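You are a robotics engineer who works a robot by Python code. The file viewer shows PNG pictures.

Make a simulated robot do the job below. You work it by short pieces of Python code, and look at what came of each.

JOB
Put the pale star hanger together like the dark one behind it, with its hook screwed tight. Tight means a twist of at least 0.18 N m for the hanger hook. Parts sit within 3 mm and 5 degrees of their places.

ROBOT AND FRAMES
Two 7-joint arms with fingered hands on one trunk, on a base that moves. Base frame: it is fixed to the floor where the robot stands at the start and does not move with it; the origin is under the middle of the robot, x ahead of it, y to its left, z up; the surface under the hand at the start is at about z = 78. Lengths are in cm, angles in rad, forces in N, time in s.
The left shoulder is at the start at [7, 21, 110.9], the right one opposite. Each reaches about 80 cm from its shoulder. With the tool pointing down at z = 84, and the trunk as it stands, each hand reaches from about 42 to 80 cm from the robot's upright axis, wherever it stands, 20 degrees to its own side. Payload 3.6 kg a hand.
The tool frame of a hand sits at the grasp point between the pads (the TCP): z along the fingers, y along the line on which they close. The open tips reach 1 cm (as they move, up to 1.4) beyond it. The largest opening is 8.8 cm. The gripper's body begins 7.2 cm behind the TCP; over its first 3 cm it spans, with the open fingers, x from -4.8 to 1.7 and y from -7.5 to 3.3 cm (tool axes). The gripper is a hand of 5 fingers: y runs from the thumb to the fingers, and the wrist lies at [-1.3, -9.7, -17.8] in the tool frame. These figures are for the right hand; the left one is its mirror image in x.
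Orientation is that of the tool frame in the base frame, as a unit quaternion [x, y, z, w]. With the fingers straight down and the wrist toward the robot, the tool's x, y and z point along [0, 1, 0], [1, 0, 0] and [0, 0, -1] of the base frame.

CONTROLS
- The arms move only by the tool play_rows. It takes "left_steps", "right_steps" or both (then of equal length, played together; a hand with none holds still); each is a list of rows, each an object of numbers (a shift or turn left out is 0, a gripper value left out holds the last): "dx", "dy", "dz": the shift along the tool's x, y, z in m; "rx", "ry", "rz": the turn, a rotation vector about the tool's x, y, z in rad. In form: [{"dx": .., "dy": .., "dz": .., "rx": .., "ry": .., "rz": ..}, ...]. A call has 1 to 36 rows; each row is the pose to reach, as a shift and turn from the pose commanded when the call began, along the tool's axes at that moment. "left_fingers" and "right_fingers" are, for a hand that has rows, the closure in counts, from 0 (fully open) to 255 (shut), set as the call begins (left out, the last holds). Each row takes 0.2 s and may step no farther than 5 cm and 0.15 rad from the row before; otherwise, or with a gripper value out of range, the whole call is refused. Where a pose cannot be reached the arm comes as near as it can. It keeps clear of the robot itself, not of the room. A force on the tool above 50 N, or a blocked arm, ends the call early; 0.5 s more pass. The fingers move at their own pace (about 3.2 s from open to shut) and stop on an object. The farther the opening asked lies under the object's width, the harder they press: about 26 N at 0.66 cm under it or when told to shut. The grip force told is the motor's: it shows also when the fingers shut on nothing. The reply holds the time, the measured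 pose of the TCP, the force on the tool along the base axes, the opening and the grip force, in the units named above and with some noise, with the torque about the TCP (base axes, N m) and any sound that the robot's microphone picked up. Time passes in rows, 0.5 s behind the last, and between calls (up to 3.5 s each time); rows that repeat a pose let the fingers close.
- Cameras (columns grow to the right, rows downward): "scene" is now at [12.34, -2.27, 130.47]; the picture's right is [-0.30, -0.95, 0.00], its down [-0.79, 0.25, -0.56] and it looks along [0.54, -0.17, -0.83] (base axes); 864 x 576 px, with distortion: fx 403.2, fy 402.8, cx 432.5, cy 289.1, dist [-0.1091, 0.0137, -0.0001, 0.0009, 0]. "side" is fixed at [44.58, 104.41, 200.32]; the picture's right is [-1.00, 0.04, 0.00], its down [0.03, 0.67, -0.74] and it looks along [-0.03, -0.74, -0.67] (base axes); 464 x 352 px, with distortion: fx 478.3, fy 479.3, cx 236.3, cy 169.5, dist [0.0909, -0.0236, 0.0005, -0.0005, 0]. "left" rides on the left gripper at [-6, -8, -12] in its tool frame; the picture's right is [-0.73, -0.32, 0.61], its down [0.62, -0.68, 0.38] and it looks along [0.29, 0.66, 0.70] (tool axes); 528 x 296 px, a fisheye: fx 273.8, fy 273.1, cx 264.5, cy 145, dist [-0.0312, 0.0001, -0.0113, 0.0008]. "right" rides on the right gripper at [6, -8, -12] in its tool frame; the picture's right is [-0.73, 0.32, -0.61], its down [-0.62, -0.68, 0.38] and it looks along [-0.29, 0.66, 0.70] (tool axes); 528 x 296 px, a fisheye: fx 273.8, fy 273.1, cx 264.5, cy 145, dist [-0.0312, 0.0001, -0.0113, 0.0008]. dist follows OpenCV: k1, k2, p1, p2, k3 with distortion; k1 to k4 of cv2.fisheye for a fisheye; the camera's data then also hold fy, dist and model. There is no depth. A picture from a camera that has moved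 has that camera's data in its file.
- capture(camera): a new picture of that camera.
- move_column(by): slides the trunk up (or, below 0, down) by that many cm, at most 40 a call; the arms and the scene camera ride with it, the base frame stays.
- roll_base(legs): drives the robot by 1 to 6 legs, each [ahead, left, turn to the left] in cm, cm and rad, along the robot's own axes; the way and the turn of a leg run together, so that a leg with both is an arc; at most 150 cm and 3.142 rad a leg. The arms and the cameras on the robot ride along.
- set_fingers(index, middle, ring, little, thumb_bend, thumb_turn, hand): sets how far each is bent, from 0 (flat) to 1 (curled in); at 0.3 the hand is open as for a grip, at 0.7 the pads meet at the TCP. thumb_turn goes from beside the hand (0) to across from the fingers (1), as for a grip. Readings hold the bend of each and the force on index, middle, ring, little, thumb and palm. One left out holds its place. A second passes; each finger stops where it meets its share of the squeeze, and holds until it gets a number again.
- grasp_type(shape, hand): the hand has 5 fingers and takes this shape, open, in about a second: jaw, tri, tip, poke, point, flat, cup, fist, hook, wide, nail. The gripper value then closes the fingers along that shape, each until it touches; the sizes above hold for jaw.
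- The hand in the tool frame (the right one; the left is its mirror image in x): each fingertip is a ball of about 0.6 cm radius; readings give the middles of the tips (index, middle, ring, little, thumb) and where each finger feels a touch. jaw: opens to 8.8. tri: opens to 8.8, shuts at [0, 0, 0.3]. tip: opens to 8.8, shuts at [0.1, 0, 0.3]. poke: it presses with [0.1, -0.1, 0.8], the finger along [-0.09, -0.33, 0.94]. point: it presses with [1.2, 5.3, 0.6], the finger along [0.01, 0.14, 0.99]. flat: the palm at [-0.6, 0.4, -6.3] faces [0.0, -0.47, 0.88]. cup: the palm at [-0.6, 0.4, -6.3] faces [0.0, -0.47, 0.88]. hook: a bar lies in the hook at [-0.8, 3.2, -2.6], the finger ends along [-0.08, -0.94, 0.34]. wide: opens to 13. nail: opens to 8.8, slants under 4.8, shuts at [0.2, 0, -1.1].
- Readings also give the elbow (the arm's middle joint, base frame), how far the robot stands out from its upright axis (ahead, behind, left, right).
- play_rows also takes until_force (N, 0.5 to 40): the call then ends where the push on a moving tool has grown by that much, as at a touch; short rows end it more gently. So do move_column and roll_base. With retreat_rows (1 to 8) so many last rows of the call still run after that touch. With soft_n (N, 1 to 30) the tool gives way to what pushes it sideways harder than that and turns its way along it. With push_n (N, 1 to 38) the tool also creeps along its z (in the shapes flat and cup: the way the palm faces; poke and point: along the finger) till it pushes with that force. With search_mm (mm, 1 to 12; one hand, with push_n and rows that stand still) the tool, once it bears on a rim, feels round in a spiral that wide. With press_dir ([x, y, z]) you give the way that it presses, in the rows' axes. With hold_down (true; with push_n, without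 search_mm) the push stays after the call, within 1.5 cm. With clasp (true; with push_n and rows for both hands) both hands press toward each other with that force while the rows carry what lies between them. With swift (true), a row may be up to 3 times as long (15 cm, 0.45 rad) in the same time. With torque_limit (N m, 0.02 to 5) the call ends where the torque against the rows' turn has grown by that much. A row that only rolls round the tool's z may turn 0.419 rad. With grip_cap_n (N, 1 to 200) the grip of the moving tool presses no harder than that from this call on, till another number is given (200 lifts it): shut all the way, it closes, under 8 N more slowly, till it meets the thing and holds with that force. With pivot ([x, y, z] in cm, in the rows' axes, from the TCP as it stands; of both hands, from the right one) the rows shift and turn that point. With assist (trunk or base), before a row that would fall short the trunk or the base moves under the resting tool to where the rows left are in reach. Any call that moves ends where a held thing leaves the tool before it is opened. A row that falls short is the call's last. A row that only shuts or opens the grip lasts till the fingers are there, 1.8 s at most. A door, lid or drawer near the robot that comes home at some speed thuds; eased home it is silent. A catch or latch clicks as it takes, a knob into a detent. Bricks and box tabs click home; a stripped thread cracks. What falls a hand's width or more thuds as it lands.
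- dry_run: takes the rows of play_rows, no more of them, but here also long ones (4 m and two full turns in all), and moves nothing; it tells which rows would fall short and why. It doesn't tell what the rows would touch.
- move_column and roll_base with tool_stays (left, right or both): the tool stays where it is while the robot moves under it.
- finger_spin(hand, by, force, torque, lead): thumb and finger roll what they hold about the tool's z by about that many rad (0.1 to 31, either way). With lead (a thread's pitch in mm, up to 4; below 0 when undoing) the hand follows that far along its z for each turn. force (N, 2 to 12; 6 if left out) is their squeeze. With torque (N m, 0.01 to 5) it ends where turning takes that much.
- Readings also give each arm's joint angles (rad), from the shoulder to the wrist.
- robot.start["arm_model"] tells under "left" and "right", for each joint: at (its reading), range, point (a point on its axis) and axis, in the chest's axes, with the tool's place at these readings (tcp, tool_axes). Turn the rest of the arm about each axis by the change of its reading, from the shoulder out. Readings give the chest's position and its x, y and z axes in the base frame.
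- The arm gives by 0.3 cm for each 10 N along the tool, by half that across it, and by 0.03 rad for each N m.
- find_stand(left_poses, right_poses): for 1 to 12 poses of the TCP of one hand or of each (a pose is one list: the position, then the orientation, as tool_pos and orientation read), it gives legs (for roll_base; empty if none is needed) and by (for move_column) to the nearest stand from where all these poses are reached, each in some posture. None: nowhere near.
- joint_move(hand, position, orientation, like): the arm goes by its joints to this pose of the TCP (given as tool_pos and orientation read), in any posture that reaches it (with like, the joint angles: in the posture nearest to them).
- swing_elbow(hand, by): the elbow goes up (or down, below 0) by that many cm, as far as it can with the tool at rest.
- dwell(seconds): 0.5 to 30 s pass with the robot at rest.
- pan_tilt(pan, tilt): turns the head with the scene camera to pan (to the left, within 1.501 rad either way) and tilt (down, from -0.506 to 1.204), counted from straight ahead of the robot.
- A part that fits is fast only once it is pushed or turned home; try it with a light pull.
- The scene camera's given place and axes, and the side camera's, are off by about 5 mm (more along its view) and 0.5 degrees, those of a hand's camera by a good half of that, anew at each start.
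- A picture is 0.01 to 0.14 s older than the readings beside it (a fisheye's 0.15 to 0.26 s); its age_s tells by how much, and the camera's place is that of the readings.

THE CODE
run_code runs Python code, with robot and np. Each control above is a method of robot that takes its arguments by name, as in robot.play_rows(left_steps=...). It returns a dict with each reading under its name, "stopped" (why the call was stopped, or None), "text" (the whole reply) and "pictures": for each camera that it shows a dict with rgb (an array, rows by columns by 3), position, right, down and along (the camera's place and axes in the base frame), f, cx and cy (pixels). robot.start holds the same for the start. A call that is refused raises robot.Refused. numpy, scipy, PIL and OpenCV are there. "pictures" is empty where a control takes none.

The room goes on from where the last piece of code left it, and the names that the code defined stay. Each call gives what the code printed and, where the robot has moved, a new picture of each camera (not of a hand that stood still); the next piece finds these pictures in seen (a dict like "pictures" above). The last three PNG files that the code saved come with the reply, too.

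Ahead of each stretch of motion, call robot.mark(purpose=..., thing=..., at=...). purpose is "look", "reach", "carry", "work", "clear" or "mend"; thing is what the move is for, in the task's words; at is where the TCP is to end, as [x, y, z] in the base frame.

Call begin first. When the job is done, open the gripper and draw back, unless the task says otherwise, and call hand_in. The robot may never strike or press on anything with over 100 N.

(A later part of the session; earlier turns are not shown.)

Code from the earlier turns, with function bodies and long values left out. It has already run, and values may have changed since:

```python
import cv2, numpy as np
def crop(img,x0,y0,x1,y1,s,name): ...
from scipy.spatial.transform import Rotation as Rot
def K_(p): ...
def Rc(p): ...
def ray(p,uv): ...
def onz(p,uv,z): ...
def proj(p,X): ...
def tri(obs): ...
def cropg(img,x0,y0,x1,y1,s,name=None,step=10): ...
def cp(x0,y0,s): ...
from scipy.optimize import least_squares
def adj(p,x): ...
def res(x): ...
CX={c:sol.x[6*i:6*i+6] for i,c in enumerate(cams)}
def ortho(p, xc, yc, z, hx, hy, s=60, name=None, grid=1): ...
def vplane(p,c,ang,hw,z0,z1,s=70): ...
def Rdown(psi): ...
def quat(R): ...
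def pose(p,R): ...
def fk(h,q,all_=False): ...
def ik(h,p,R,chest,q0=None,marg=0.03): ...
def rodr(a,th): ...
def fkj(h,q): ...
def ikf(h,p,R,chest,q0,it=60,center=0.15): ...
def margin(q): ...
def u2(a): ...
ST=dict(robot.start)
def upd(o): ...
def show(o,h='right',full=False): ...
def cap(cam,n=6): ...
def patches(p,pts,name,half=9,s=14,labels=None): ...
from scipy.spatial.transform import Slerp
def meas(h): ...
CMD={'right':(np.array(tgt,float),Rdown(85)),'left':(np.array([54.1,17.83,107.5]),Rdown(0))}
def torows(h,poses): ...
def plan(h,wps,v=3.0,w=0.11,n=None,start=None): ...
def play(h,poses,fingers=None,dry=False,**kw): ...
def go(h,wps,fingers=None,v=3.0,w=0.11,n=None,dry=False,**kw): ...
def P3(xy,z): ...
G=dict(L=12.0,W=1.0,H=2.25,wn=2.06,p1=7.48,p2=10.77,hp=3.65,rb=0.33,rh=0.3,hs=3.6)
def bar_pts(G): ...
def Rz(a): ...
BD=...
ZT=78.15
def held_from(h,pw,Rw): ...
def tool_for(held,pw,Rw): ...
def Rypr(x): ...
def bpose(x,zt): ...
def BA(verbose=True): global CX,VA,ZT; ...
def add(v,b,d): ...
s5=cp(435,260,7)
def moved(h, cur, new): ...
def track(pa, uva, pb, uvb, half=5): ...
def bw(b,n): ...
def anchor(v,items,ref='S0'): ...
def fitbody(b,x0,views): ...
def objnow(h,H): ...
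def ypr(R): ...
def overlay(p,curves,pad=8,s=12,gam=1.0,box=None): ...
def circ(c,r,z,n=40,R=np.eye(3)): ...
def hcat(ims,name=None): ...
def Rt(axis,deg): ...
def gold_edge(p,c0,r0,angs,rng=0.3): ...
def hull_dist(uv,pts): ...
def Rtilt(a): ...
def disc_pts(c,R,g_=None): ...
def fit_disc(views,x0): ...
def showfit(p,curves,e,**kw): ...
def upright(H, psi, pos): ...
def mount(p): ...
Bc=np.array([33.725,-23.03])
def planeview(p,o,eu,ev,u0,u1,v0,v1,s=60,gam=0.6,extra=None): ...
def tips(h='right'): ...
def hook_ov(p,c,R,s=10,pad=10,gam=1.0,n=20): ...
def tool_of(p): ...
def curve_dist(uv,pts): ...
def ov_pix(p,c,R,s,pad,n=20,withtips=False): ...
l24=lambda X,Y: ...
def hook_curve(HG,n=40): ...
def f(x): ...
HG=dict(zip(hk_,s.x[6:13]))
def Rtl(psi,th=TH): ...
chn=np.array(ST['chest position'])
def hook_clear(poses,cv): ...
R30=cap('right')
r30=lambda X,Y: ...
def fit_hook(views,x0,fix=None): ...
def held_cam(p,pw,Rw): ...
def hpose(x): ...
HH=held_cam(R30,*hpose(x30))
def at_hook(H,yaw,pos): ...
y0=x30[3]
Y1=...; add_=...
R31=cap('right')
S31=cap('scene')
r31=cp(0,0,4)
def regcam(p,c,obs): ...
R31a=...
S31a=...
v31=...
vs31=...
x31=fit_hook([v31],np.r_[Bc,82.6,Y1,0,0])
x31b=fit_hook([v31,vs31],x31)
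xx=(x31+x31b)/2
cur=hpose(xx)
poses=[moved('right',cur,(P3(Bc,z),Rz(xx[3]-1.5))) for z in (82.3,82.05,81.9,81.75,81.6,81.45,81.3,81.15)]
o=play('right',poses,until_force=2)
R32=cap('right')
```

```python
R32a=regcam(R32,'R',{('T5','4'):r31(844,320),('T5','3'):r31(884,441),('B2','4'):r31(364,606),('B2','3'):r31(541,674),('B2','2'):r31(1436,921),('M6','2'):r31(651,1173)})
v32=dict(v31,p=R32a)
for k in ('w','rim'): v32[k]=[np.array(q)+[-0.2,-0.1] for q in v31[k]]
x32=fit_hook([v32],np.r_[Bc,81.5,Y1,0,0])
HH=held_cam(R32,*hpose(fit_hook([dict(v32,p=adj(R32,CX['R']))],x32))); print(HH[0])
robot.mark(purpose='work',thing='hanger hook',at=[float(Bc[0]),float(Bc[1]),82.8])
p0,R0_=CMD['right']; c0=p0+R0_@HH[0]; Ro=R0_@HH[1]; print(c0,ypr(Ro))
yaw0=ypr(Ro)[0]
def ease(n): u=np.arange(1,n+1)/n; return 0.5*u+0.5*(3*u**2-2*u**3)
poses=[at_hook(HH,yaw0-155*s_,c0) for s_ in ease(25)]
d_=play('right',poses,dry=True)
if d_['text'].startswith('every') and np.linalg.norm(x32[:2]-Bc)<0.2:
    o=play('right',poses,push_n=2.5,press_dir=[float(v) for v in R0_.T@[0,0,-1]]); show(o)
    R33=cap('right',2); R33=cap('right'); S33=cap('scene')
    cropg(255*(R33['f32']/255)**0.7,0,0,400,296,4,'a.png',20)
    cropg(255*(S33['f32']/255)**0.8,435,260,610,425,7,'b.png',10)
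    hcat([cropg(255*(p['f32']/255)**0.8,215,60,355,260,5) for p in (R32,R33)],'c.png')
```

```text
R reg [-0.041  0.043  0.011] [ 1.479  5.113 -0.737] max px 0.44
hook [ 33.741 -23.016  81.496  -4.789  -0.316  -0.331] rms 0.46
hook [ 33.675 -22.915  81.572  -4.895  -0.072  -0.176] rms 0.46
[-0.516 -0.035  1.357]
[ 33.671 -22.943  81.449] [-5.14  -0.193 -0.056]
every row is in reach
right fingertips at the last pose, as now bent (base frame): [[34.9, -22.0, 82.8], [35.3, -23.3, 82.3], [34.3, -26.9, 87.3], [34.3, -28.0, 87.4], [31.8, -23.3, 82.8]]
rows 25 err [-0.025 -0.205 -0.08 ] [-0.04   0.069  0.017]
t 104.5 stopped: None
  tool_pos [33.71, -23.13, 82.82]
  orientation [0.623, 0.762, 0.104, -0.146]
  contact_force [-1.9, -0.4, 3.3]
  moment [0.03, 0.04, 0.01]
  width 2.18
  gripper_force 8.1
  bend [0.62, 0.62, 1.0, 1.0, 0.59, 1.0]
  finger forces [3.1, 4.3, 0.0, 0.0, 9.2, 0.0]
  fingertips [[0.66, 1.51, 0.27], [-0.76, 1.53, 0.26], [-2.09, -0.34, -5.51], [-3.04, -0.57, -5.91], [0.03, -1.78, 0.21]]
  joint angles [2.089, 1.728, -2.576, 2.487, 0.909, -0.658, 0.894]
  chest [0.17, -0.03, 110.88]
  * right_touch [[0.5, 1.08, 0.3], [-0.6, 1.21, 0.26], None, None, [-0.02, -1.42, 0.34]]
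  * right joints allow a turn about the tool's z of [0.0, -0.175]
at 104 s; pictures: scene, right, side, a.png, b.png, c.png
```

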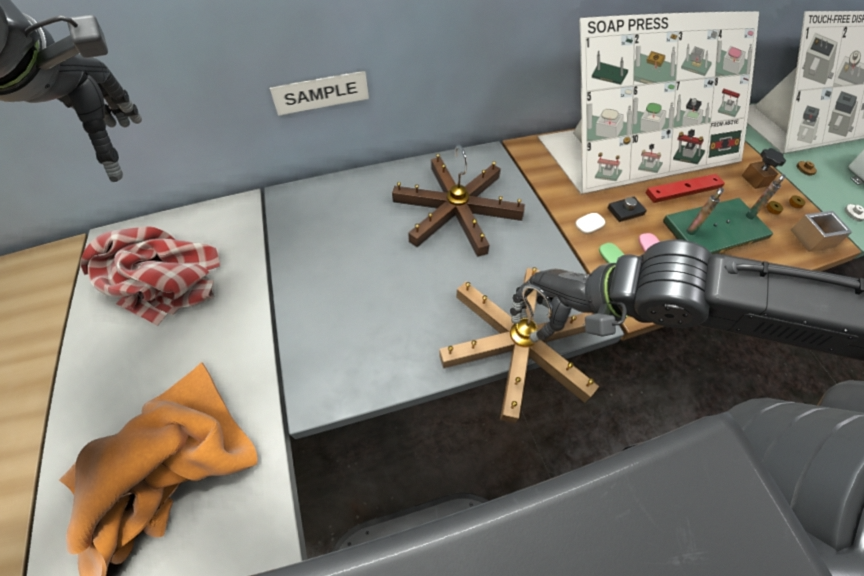

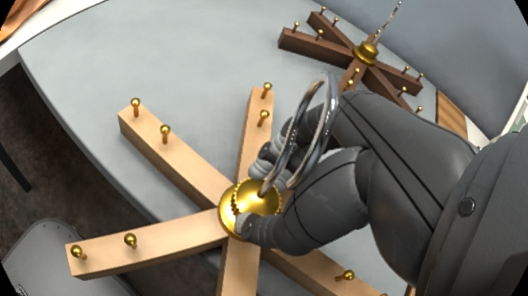

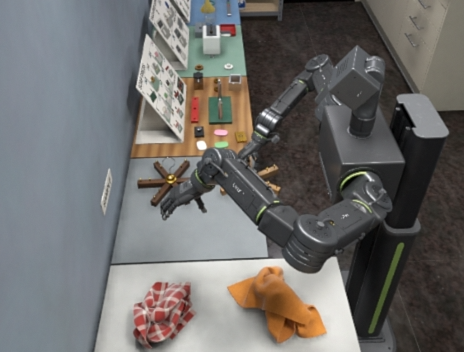

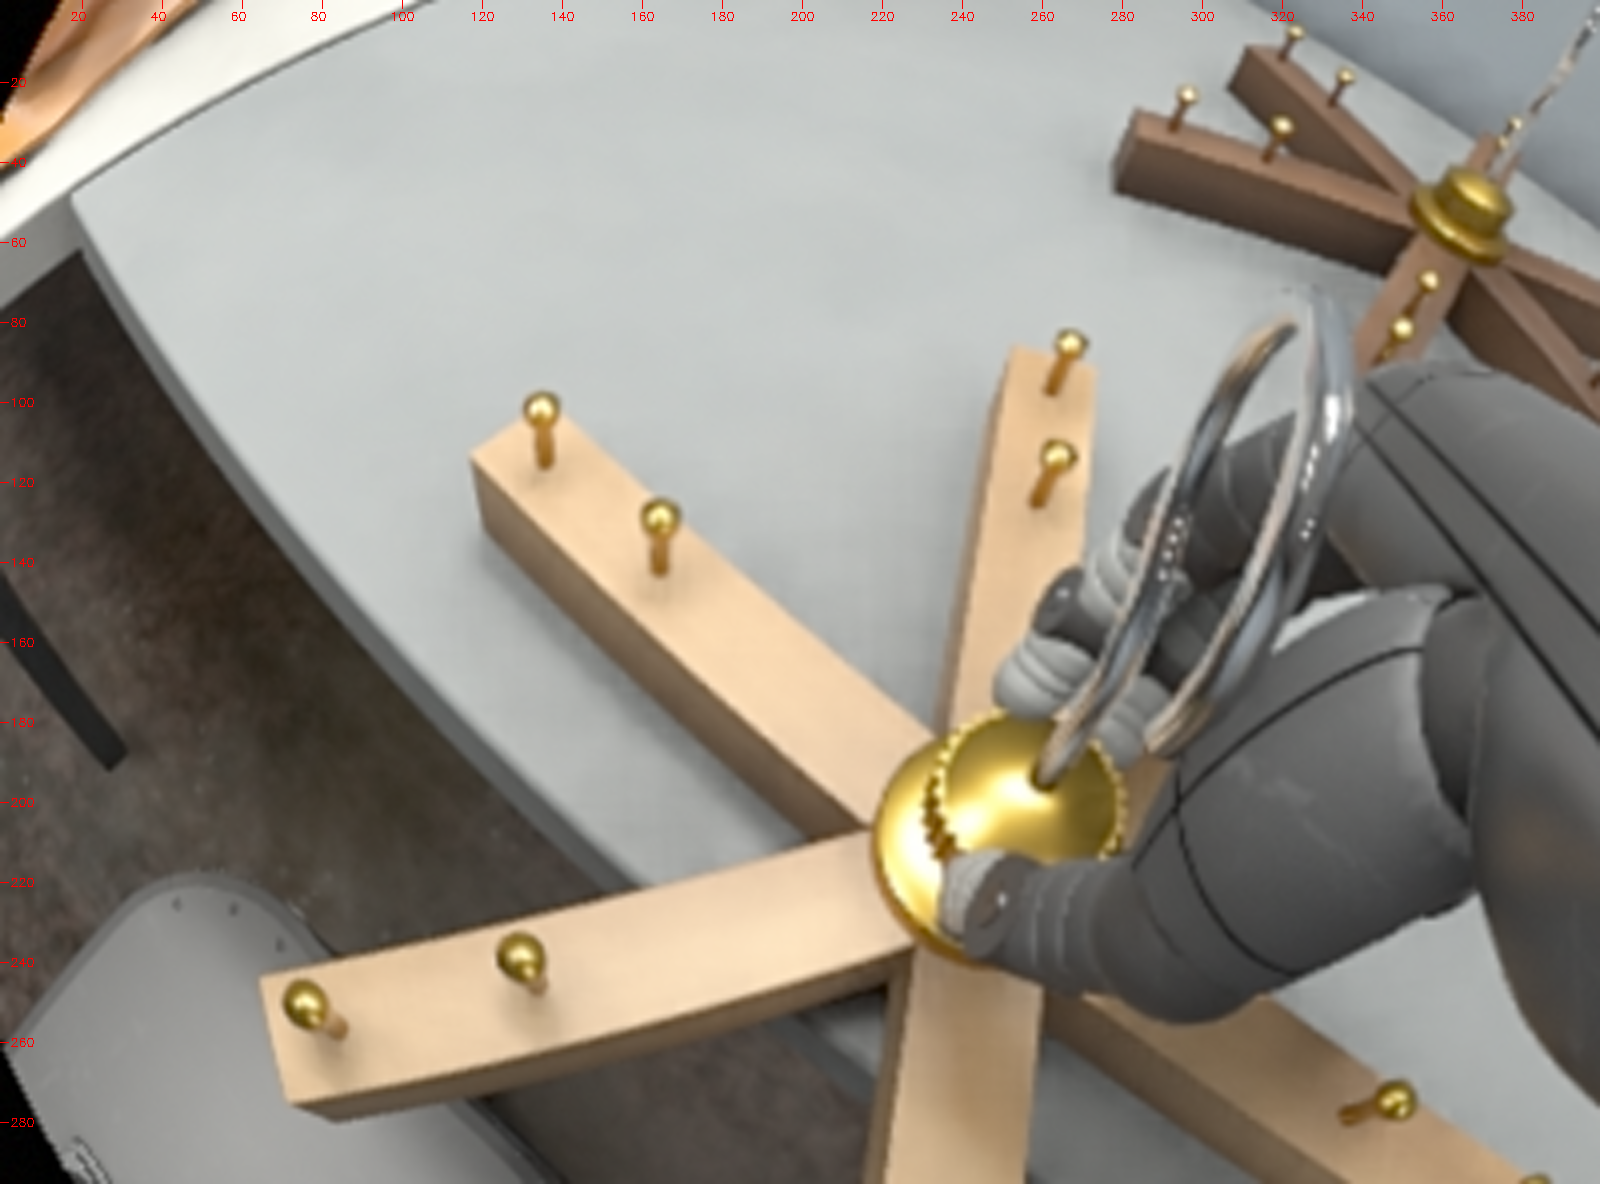

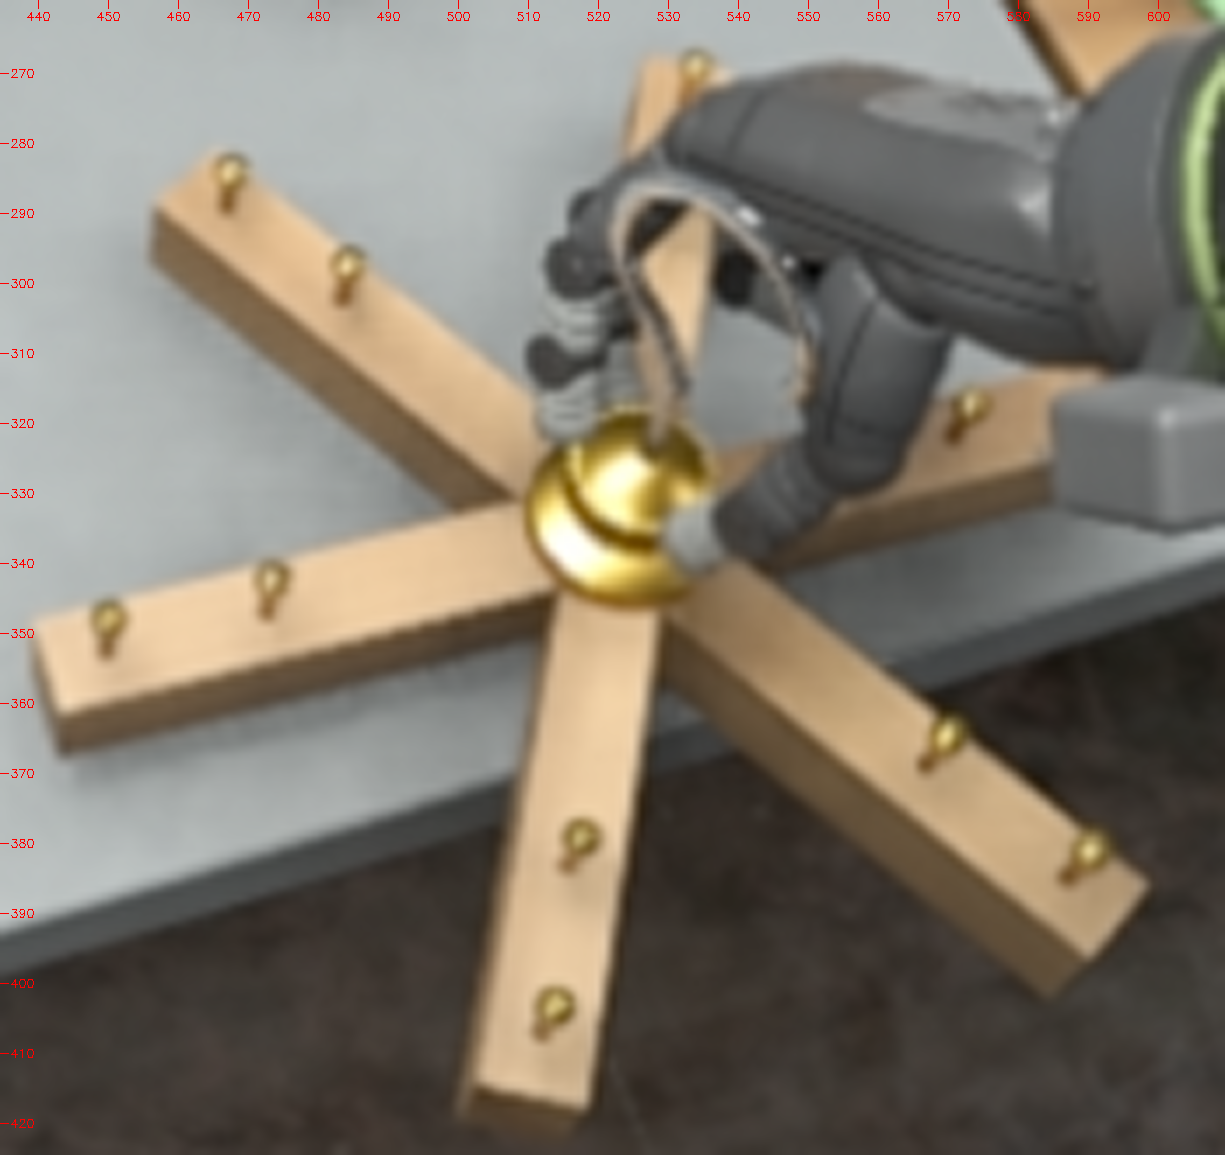

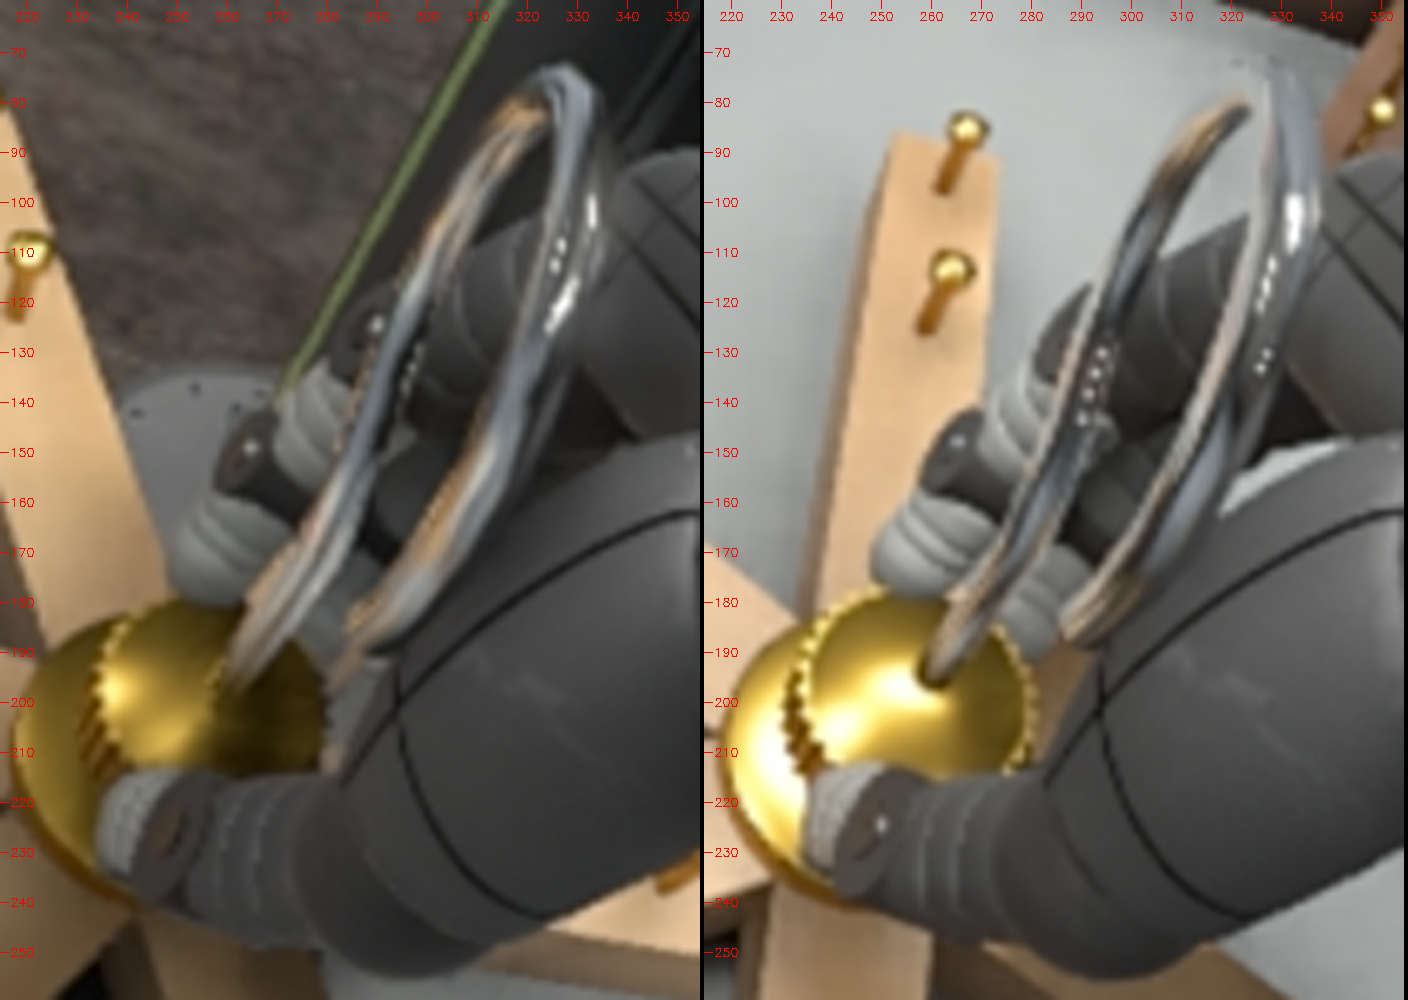

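```python
STAR0={b:BD[b].copy() for b in ('B2','M6','T5')}; SC0=np.array([33.725,-23.03])
def star_pt(b,n,x):
    p,R=bpose(STAR0[b],ZT); X=p+R@bar_pts(G)[n]; return P3(x,0)+Rz(x[2])@(X-P3(SC0,0))
def regstar(views,x0):
    def f(x):
        out=[]
        for i,(p,c,obs) in enumerate(views):
            v=x[3+6*i:9+6*i]; X=np.array([star_pt(b,n,x[:3]) if b in STAR0 else bw(b,n) for b,n in obs])
            sp,sr=(0.08,0.003) if c!='S' else (0.03,0.001)
            out+=list(((proj(adj(p,CX[c]+v),X)-np.array(list(obs.values())))/0.25).ravel())+list(v[:3]/sp)+list(v[3:]/sr)
        return np.array(out)
    s=least_squares(f,np.r_[x0,np.zeros(6*len(views))],x_scale='jac',loss='soft_l1',f_scale=2); print('star',s.x[:3],'rms',s.fun.std().round(2))
    return s.x[:3],[adj(p,CX[c]+s.x[3+6*i:9+6*i]) for i,(p,c,obs) in enumerate(views)]
SX,(R33a,S33a)=regstar([(R33,'R',{('B2','1'):r31(541,408),('B2','2'):r31(660,517),('T5','1'):r31(1070,345),('T5','2'):r31(1058,456),('M6','4'):r31(305,1003),('M6','3'):r31(520,956),('B2','3'):r31(1395,1100),('Sc','4'):r31(1188,96),('Sc','3'):r31(1282,126)}),
 (S33,'S',{('B2','1'):s5(109,618),('B2','2'):s5(272,579),('B2','3'):s5(970,405),('M6','3'):s5(580,837),('M6','4'):s5(554,1006),('T5','1'):s5(229,171),('T5','2'):s5(348,264),('T5','3'):s5(947,735),('T5','4'):s5(1090,851)})],np.r_[SC0,0])
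v33=dict(p=R33a,w=[r30(*q) for q in [(980,612),(1032,540),(1068,440),(1110,330),(1152,228),(1210,130),(1265,72),(1297,130),(1291,245),(1250,380),(1192,492),(1140,568)]],tip=r30(1090,620),neck=r30(937,674),
  rim=[r30(*q) for q in [(783,722),(807,636),(855,594),(1037,700),(1030,745),(1022,652)]])
vs33=dict(p=S33a,w=[s5(*q) for q in [(668,400),(665,350),(640,290),(622,235),(635,195),(680,188),(745,222),(790,280),(808,340),(803,395)]],k=2)
x33=fit_hook([v33],np.r_[Bc,81.4,-160,0,0]); x33b=fit_hook([v33,vs33],x33)
p0,R0_=CMD['right']
o=play('right',[(p0+[0,0,0.3],R0_)]*3); show(o)
```

```text
star [ 33.546 -22.949  -0.453] rms 1.48
hook [  33.48   -22.913   81.683 -159.748   -0.588   -0.428] rms 0.58
hook [  33.571  -22.906   81.548 -159.229   -0.557   -0.531] rms 0.62
rows 3 err [-0.06  0.08 -0.25] [-0.023  0.057  0.104]
t 105.2 stopped: None
  tool_pos [33.65, -23.05, 82.87]
  orientation [0.622, 0.762, 0.104, -0.146]
  contact_force [-0.2, 0.5, -3.5]
  moment [0.02, -0.04, 0.04]
  width 2.13
  gripper_force 7.9
  bend [0.62, 0.62, 1.0, 1.0, 0.59, 1.0]
  finger forces [3.0, 4.9, 0.1, 0.0, 7.4, 0.0]
  fingertips [[0.66, 1.51, 0.27], [-0.69, 1.54, 0.38], [-2.09, -0.34, -5.51], [-3.04, -0.57, -5.91], [0.03, -1.78, 0.21]]
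  joint angles [2.039, 1.723, -2.525, 2.491, 0.909, -0.653, 0.901]
  chest [0.26, 0.05, 110.84]
  * left_mean force [-0.22, 0.03, 0.07]
  * right_mean force [0.04, -0.38, -2.96]
  * right_touch [[0.57, 1.13, 0.3], [-0.66, 1.22, 0.25], None, None, [0.03, -1.45, 0.14]]
  * right joints allow a turn about the tool's z of [0.0, -0.175]
at 105 s; pictures: scene, side
```

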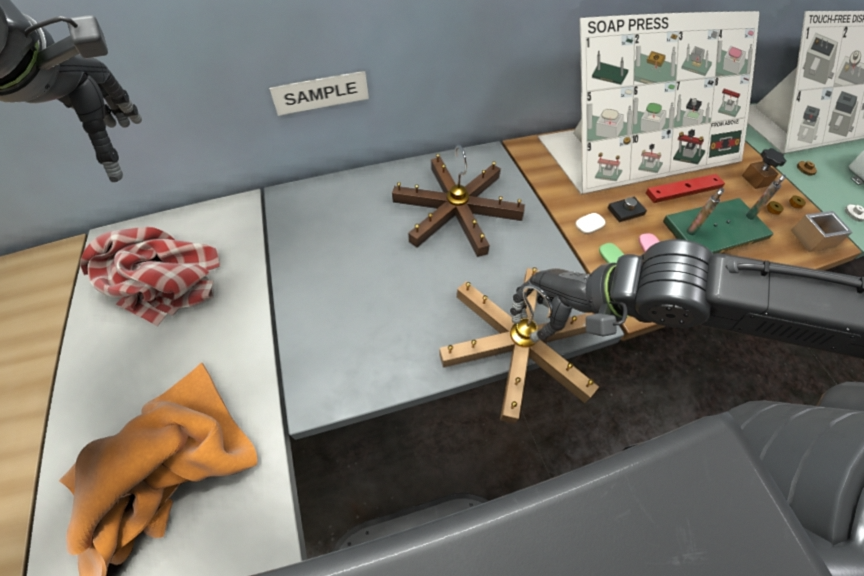

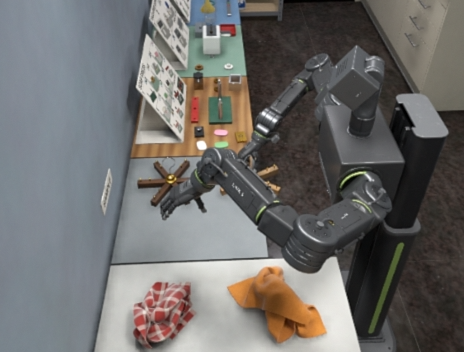

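```python
SC=SX[:2].copy(); BA_=88.64+SX[2]
def boxdist(poses,cv,lo=(-4.8,-5.7,-11),hi=(2,6.2,1.1)):
    out=[]
    for p,R in poses:
        l_=(cv-p)@R; d=np.maximum(np.maximum(np.array(lo)-l_,l_-np.array(hi)),0); out.append(np.linalg.norm(d,axis=1).min())
    return np.round(out,1)
CMD['left']=(meas('left')[0],Rdown(0)); print(CMD['left'][0])
for nm,xy,psi in (('left arm',SC+9.15*u2(BA_),-45),('left arm',SC+9.15*u2(BA_),-30),('far-left',SC+9.15*u2(BA_-60),-62)):
    Rl=Rdown(psi)
    lp=plan('left',[(P3(xy+[1.5,3],90),Rl),(P3(xy,84),Rl),(P3(xy,81.0),Rl)],v=3.5)
    print(nm,xy,psi); play('left',lp,dry=True)
    print(ikf('left',P3(xy,81.2),Rl,chn,np.array(ST['left_joint angles']))[::2][0])
IDX=np.array([0.0,4.85,0.27])
Rc_=Rdown(75)@Rt('x',6); print(Rc_[:,1])
def crank(ang,r,z): return (P3(SC+r*u2(ang),z)-Rc_@IDX,Rc_)
p0,R0_=CMD['right']; pre=p0+R0_@[-2.2,0,-5.5]
cv=P3(SC,81.5)+hook_curve(HG)@Rz(-159.5).T
wp=[(pre,R0_),(crank(290,5,92.5)[0]+[1,0,0],Slerp([0,1],Rot.from_matrix([R0_,Rc_]))(0.7).as_matrix()),crank(290,4.5,91.5)]
rp=plan('right',wp,v=2.2,w=0.11); print(len(rp),boxdist(rp,cv[:45]))
play('right',rp+[crank(a,1.6,90.1) for a in range(270,-100,-45)],dry=True)
```

```text
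[ 53.97  17.68 107.48]
left arm [ 33.836 -13.803] -45
every row is in reach
left fingertips at the last pose, as now bent (base frame): [[36.8, -17.5, 80.9], [37.9, -16.6, 80.8], [38.9, -15.6, 81.1], [39.7, -14.5, 82.7], [30.2, -10.2, 81.0]]
[ 1.591  0.016 -1.992  2.043  0.685 -1.09   1.579]
left arm [ 33.836 -13.803] -30
every row is in reach
left fingertips at the last pose, as now bent (base frame): [[37.7, -16.6, 80.9], [38.5, -15.4, 80.8], [39.2, -14.2, 81.1], [39.7, -13.0, 82.7], [29.4, -11.2, 81.0]]
[ 1.723 -0.131 -2.075  2.026  0.769 -1.177  1.949]
far-left [ 41.611 -18.627] -62
every row is in reach
left fingertips at the last pose, as now bent (base frame): [[43.3, -23.1, 80.9], [44.6, -22.5, 80.8], [45.9, -21.8, 81.1], [46.9, -21.1, 82.7], [39.1, -14.1, 81.0]]
[ 1.365  0.034 -1.739  1.635  0.934 -0.888  0.732]
[ 0.257  0.961 -0.105]
16 [0.  0.5 1.1 1.9 2.8 3.7 4.2 4.6 4.7 4.6 4.3 3.9 3.4 3.  2.6 2.2]
every row is in reach
right fingertips at the last pose, as now bent (base frame): [[32.0, -27.5, 90.4], [33.3, -27.7, 90.4], [34.4, -29.3, 96.4], [35.3, -29.7, 96.8], [31.8, -30.8, 90.9]]
at 105 s; pictures: scene, side
```

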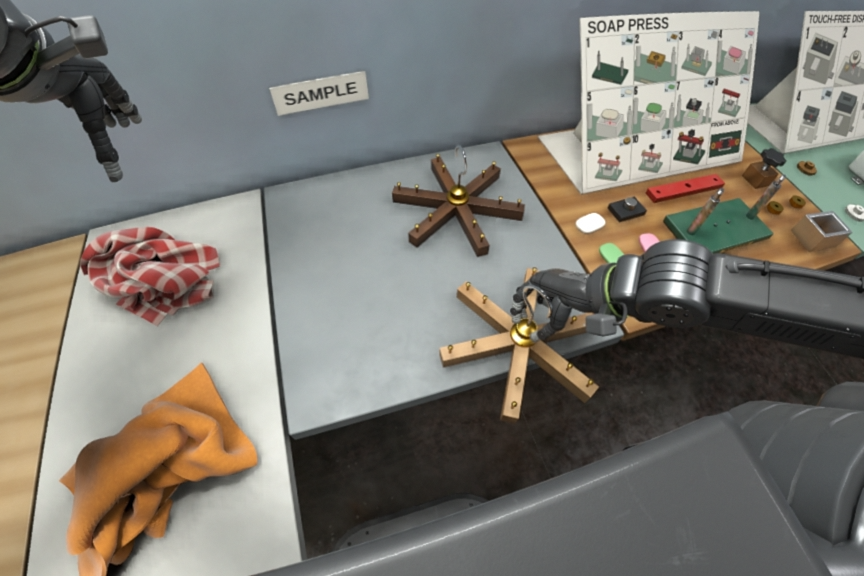

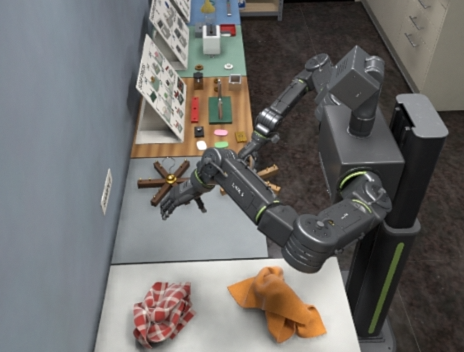

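```python
def play2(lp,rp,dry=False,**kw):
    n=max(len(lp),len(rp)); lp=lp+[lp[-1]]*(n-len(lp)); rp=rp+[rp[-1]]*(n-len(rp))
    a=dict(left_steps=torows('left',lp),right_steps=torows('right',rp))
    if dry:
        o=robot.dry_run(**a); print(o['text']); return o
    o=upd(robot.play_rows(**a,**kw))
    for h,ps in (('left',lp),('right',rp)):
        CMD[h]=meas(h) if o['stopped'] else (np.array(ps[-1][0]),ps[-1][1]); print(h,'err',meas(h)[0]-ps[-1][0])
    return o
p0,R0_=CMD['right']
robot.mark(purpose='clear',thing='nut of the hanger hook',at=[float(v) for v in pre])
o=play('right',[(p0-[0,0,0.2],R0_)]*3,fingers=140,grip_cap_n=12); show(o)
Lxy=SC+9.15*u2(BA_); Rl=Rdown(-45)
robot.mark(purpose='reach',thing='arm of the pale star (left hand) and bow of the hook (right hand)',at=[float(Lxy[0]),float(Lxy[1]),81.3])
o=upd(robot.grasp_type(shape='tip',hand='left'))
p0,R0_=CMD['right']; pre=p0+R0_@[-2.2,0,-5.5]
wp[0]=(pre,R0_)
rp=plan('right',wp,v=2.2,w=0.11,n=19)
lp=plan('left',[(P3(Lxy+[1.5,3],90),Rl),(P3(Lxy,84),Rl)],v=3.2,n=19)
d_=play2(lp,rp,dry=True)
if d_['text'].startswith('every') and ST['right_width']>3.2:
    o=play2(lp,rp,left_fingers=246,right_fingers=20); show(o); show(o,'left')
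    o=upd(robot.grasp_type(shape='tip',hand='right'))
    R34=cap('right',3); R34=cap('right'); S34=cap('scene'); L34=cap('left')
    cropg(255*(R34['f32']/255)**0.8,0,0,400,296,4,'a.png',20)
    cropg(255*(S34['f32']/255)**0.8,435,260,610,425,7,'b.png',10)
    cropg(255*(L34['f32']/255)**0.8,128,0,528,296,4,'c.png',20)
```

```text
rows 3 err [-0.12  0.    0.05] [-0.023  0.057  0.104]
t 106.4 stopped: None
  tool_pos [33.59, -23.13, 82.97]
  orientation [0.622, 0.762, 0.104, -0.146]
  contact_force [-0.2, 0.1, 0.2]
  moment [-0.02, 0.02, -0.01]
  width 3.77
  gripper_force 0.1
  bend [0.52, 0.52, 0.98, 0.98, 0.54, 1.0]
  finger forces [0.1, 0.0, 0.0, 0.0, 0.1, 0.0]
  fingertips [[0.65, 2.47, 0.37], [-0.69, 2.61, 0.29], [-2.19, -0.62, -5.01], [-3.06, -0.71, -5.36], [-0.01, -2.62, 0.29]]
  joint angles [2.037, 1.719, -2.527, 2.489, 0.906, -0.649, 0.904]
  chest [0.23, 0.07, 110.84]
  * left_mean force [0.1, -0.06, -0.12]
  * right_mean force [0.0, 0.1, -0.15]
  * right joints allow a turn about the tool's z of [0.0, -0.175]
every row is in reach
left fingertips at the last pose, as now bent (base frame): [[37.1, -17.2, 83.9], [34.0, -13.0, 87.9], [34.8, -11.8, 88.5], [35.3, -10.9, 88.8], [30.2, -10.2, 84.0]]
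right fingertips at the last pose, as now bent (base frame): [[33.8, -29.1, 91.6], [35.1, -29.4, 91.7], [35.9, -32.2, 97.0], [36.8, -32.6, 97.5], [33.1, -34.2, 92.2]]
left err [-0.046  0.193  0.01 ]
right err [ 0.006  0.269 -0.075]
t 112.7 stopped: None
  tool_pos [33.85, -31.54, 92.2]
  orientation [0.129, 0.99, -0.053, -0.007]
  contact_force [0.6, 0.3, 1.0]
  moment [0.02, -0.03, 0.0]
  width 8.04
  gripper_force 0.2
  bend [0.33, 0.33, 0.95, 0.96, 0.34, 0.98]
  finger forces [0.0, 0.1, 0.1, 0.1, 0.0, 0.0]
  fingertips [[0.76, 4.47, 0.36], [-0.77, 4.66, 0.28], [-2.06, -0.57, -4.73], [-3.11, -0.67, -5.19], [-0.05, -4.66, 0.16]]
  joint angles [1.868, 1.689, -1.843, 2.231, 1.944, -1.23, -0.826]
  chest [0.19, -0.18, 110.94]
  * left joints allow a turn about the tool's z of [1.047, -0.873]
  * right joints allow a turn about the tool's z of [0.698, -0.349]
t 112.7 stopped: None
  tool_pos [33.79, -13.61, 84.01]
  orientation [0.923, 0.385, 0.0, 0.0]
  contact_force [-0.3, -0.6, 0.2]
  moment [0.01, 0.01, -0.02]
  width 0.42
  gripper_force 0.0
  bend [0.67, 0.93, 0.95, 0.96, 0.68, 1.0]
  finger forces [0.0, 0.0, 0.0, 0.1, 0.0, 0.0]
  fingertips [[-0.16, 0.8, 0.4], [0.76, -0.34, -3.97], [2.17, -0.67, -4.62], [3.11, -0.76, -5.18], [0.0, -0.8, 0.12]]
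  joint angles [1.73, 0.009, -1.995, 2.096, 0.766, -1.052, 1.639]
  chest [0.19, -0.18, 110.94]
  * left joints allow a turn about the tool's z of [1.047, -0.873]
  * right joints allow a turn about the tool's z of [0.698, -0.349]
at 114 s; pictures: scene, right, left, side, a.png, b.png, c.png
```

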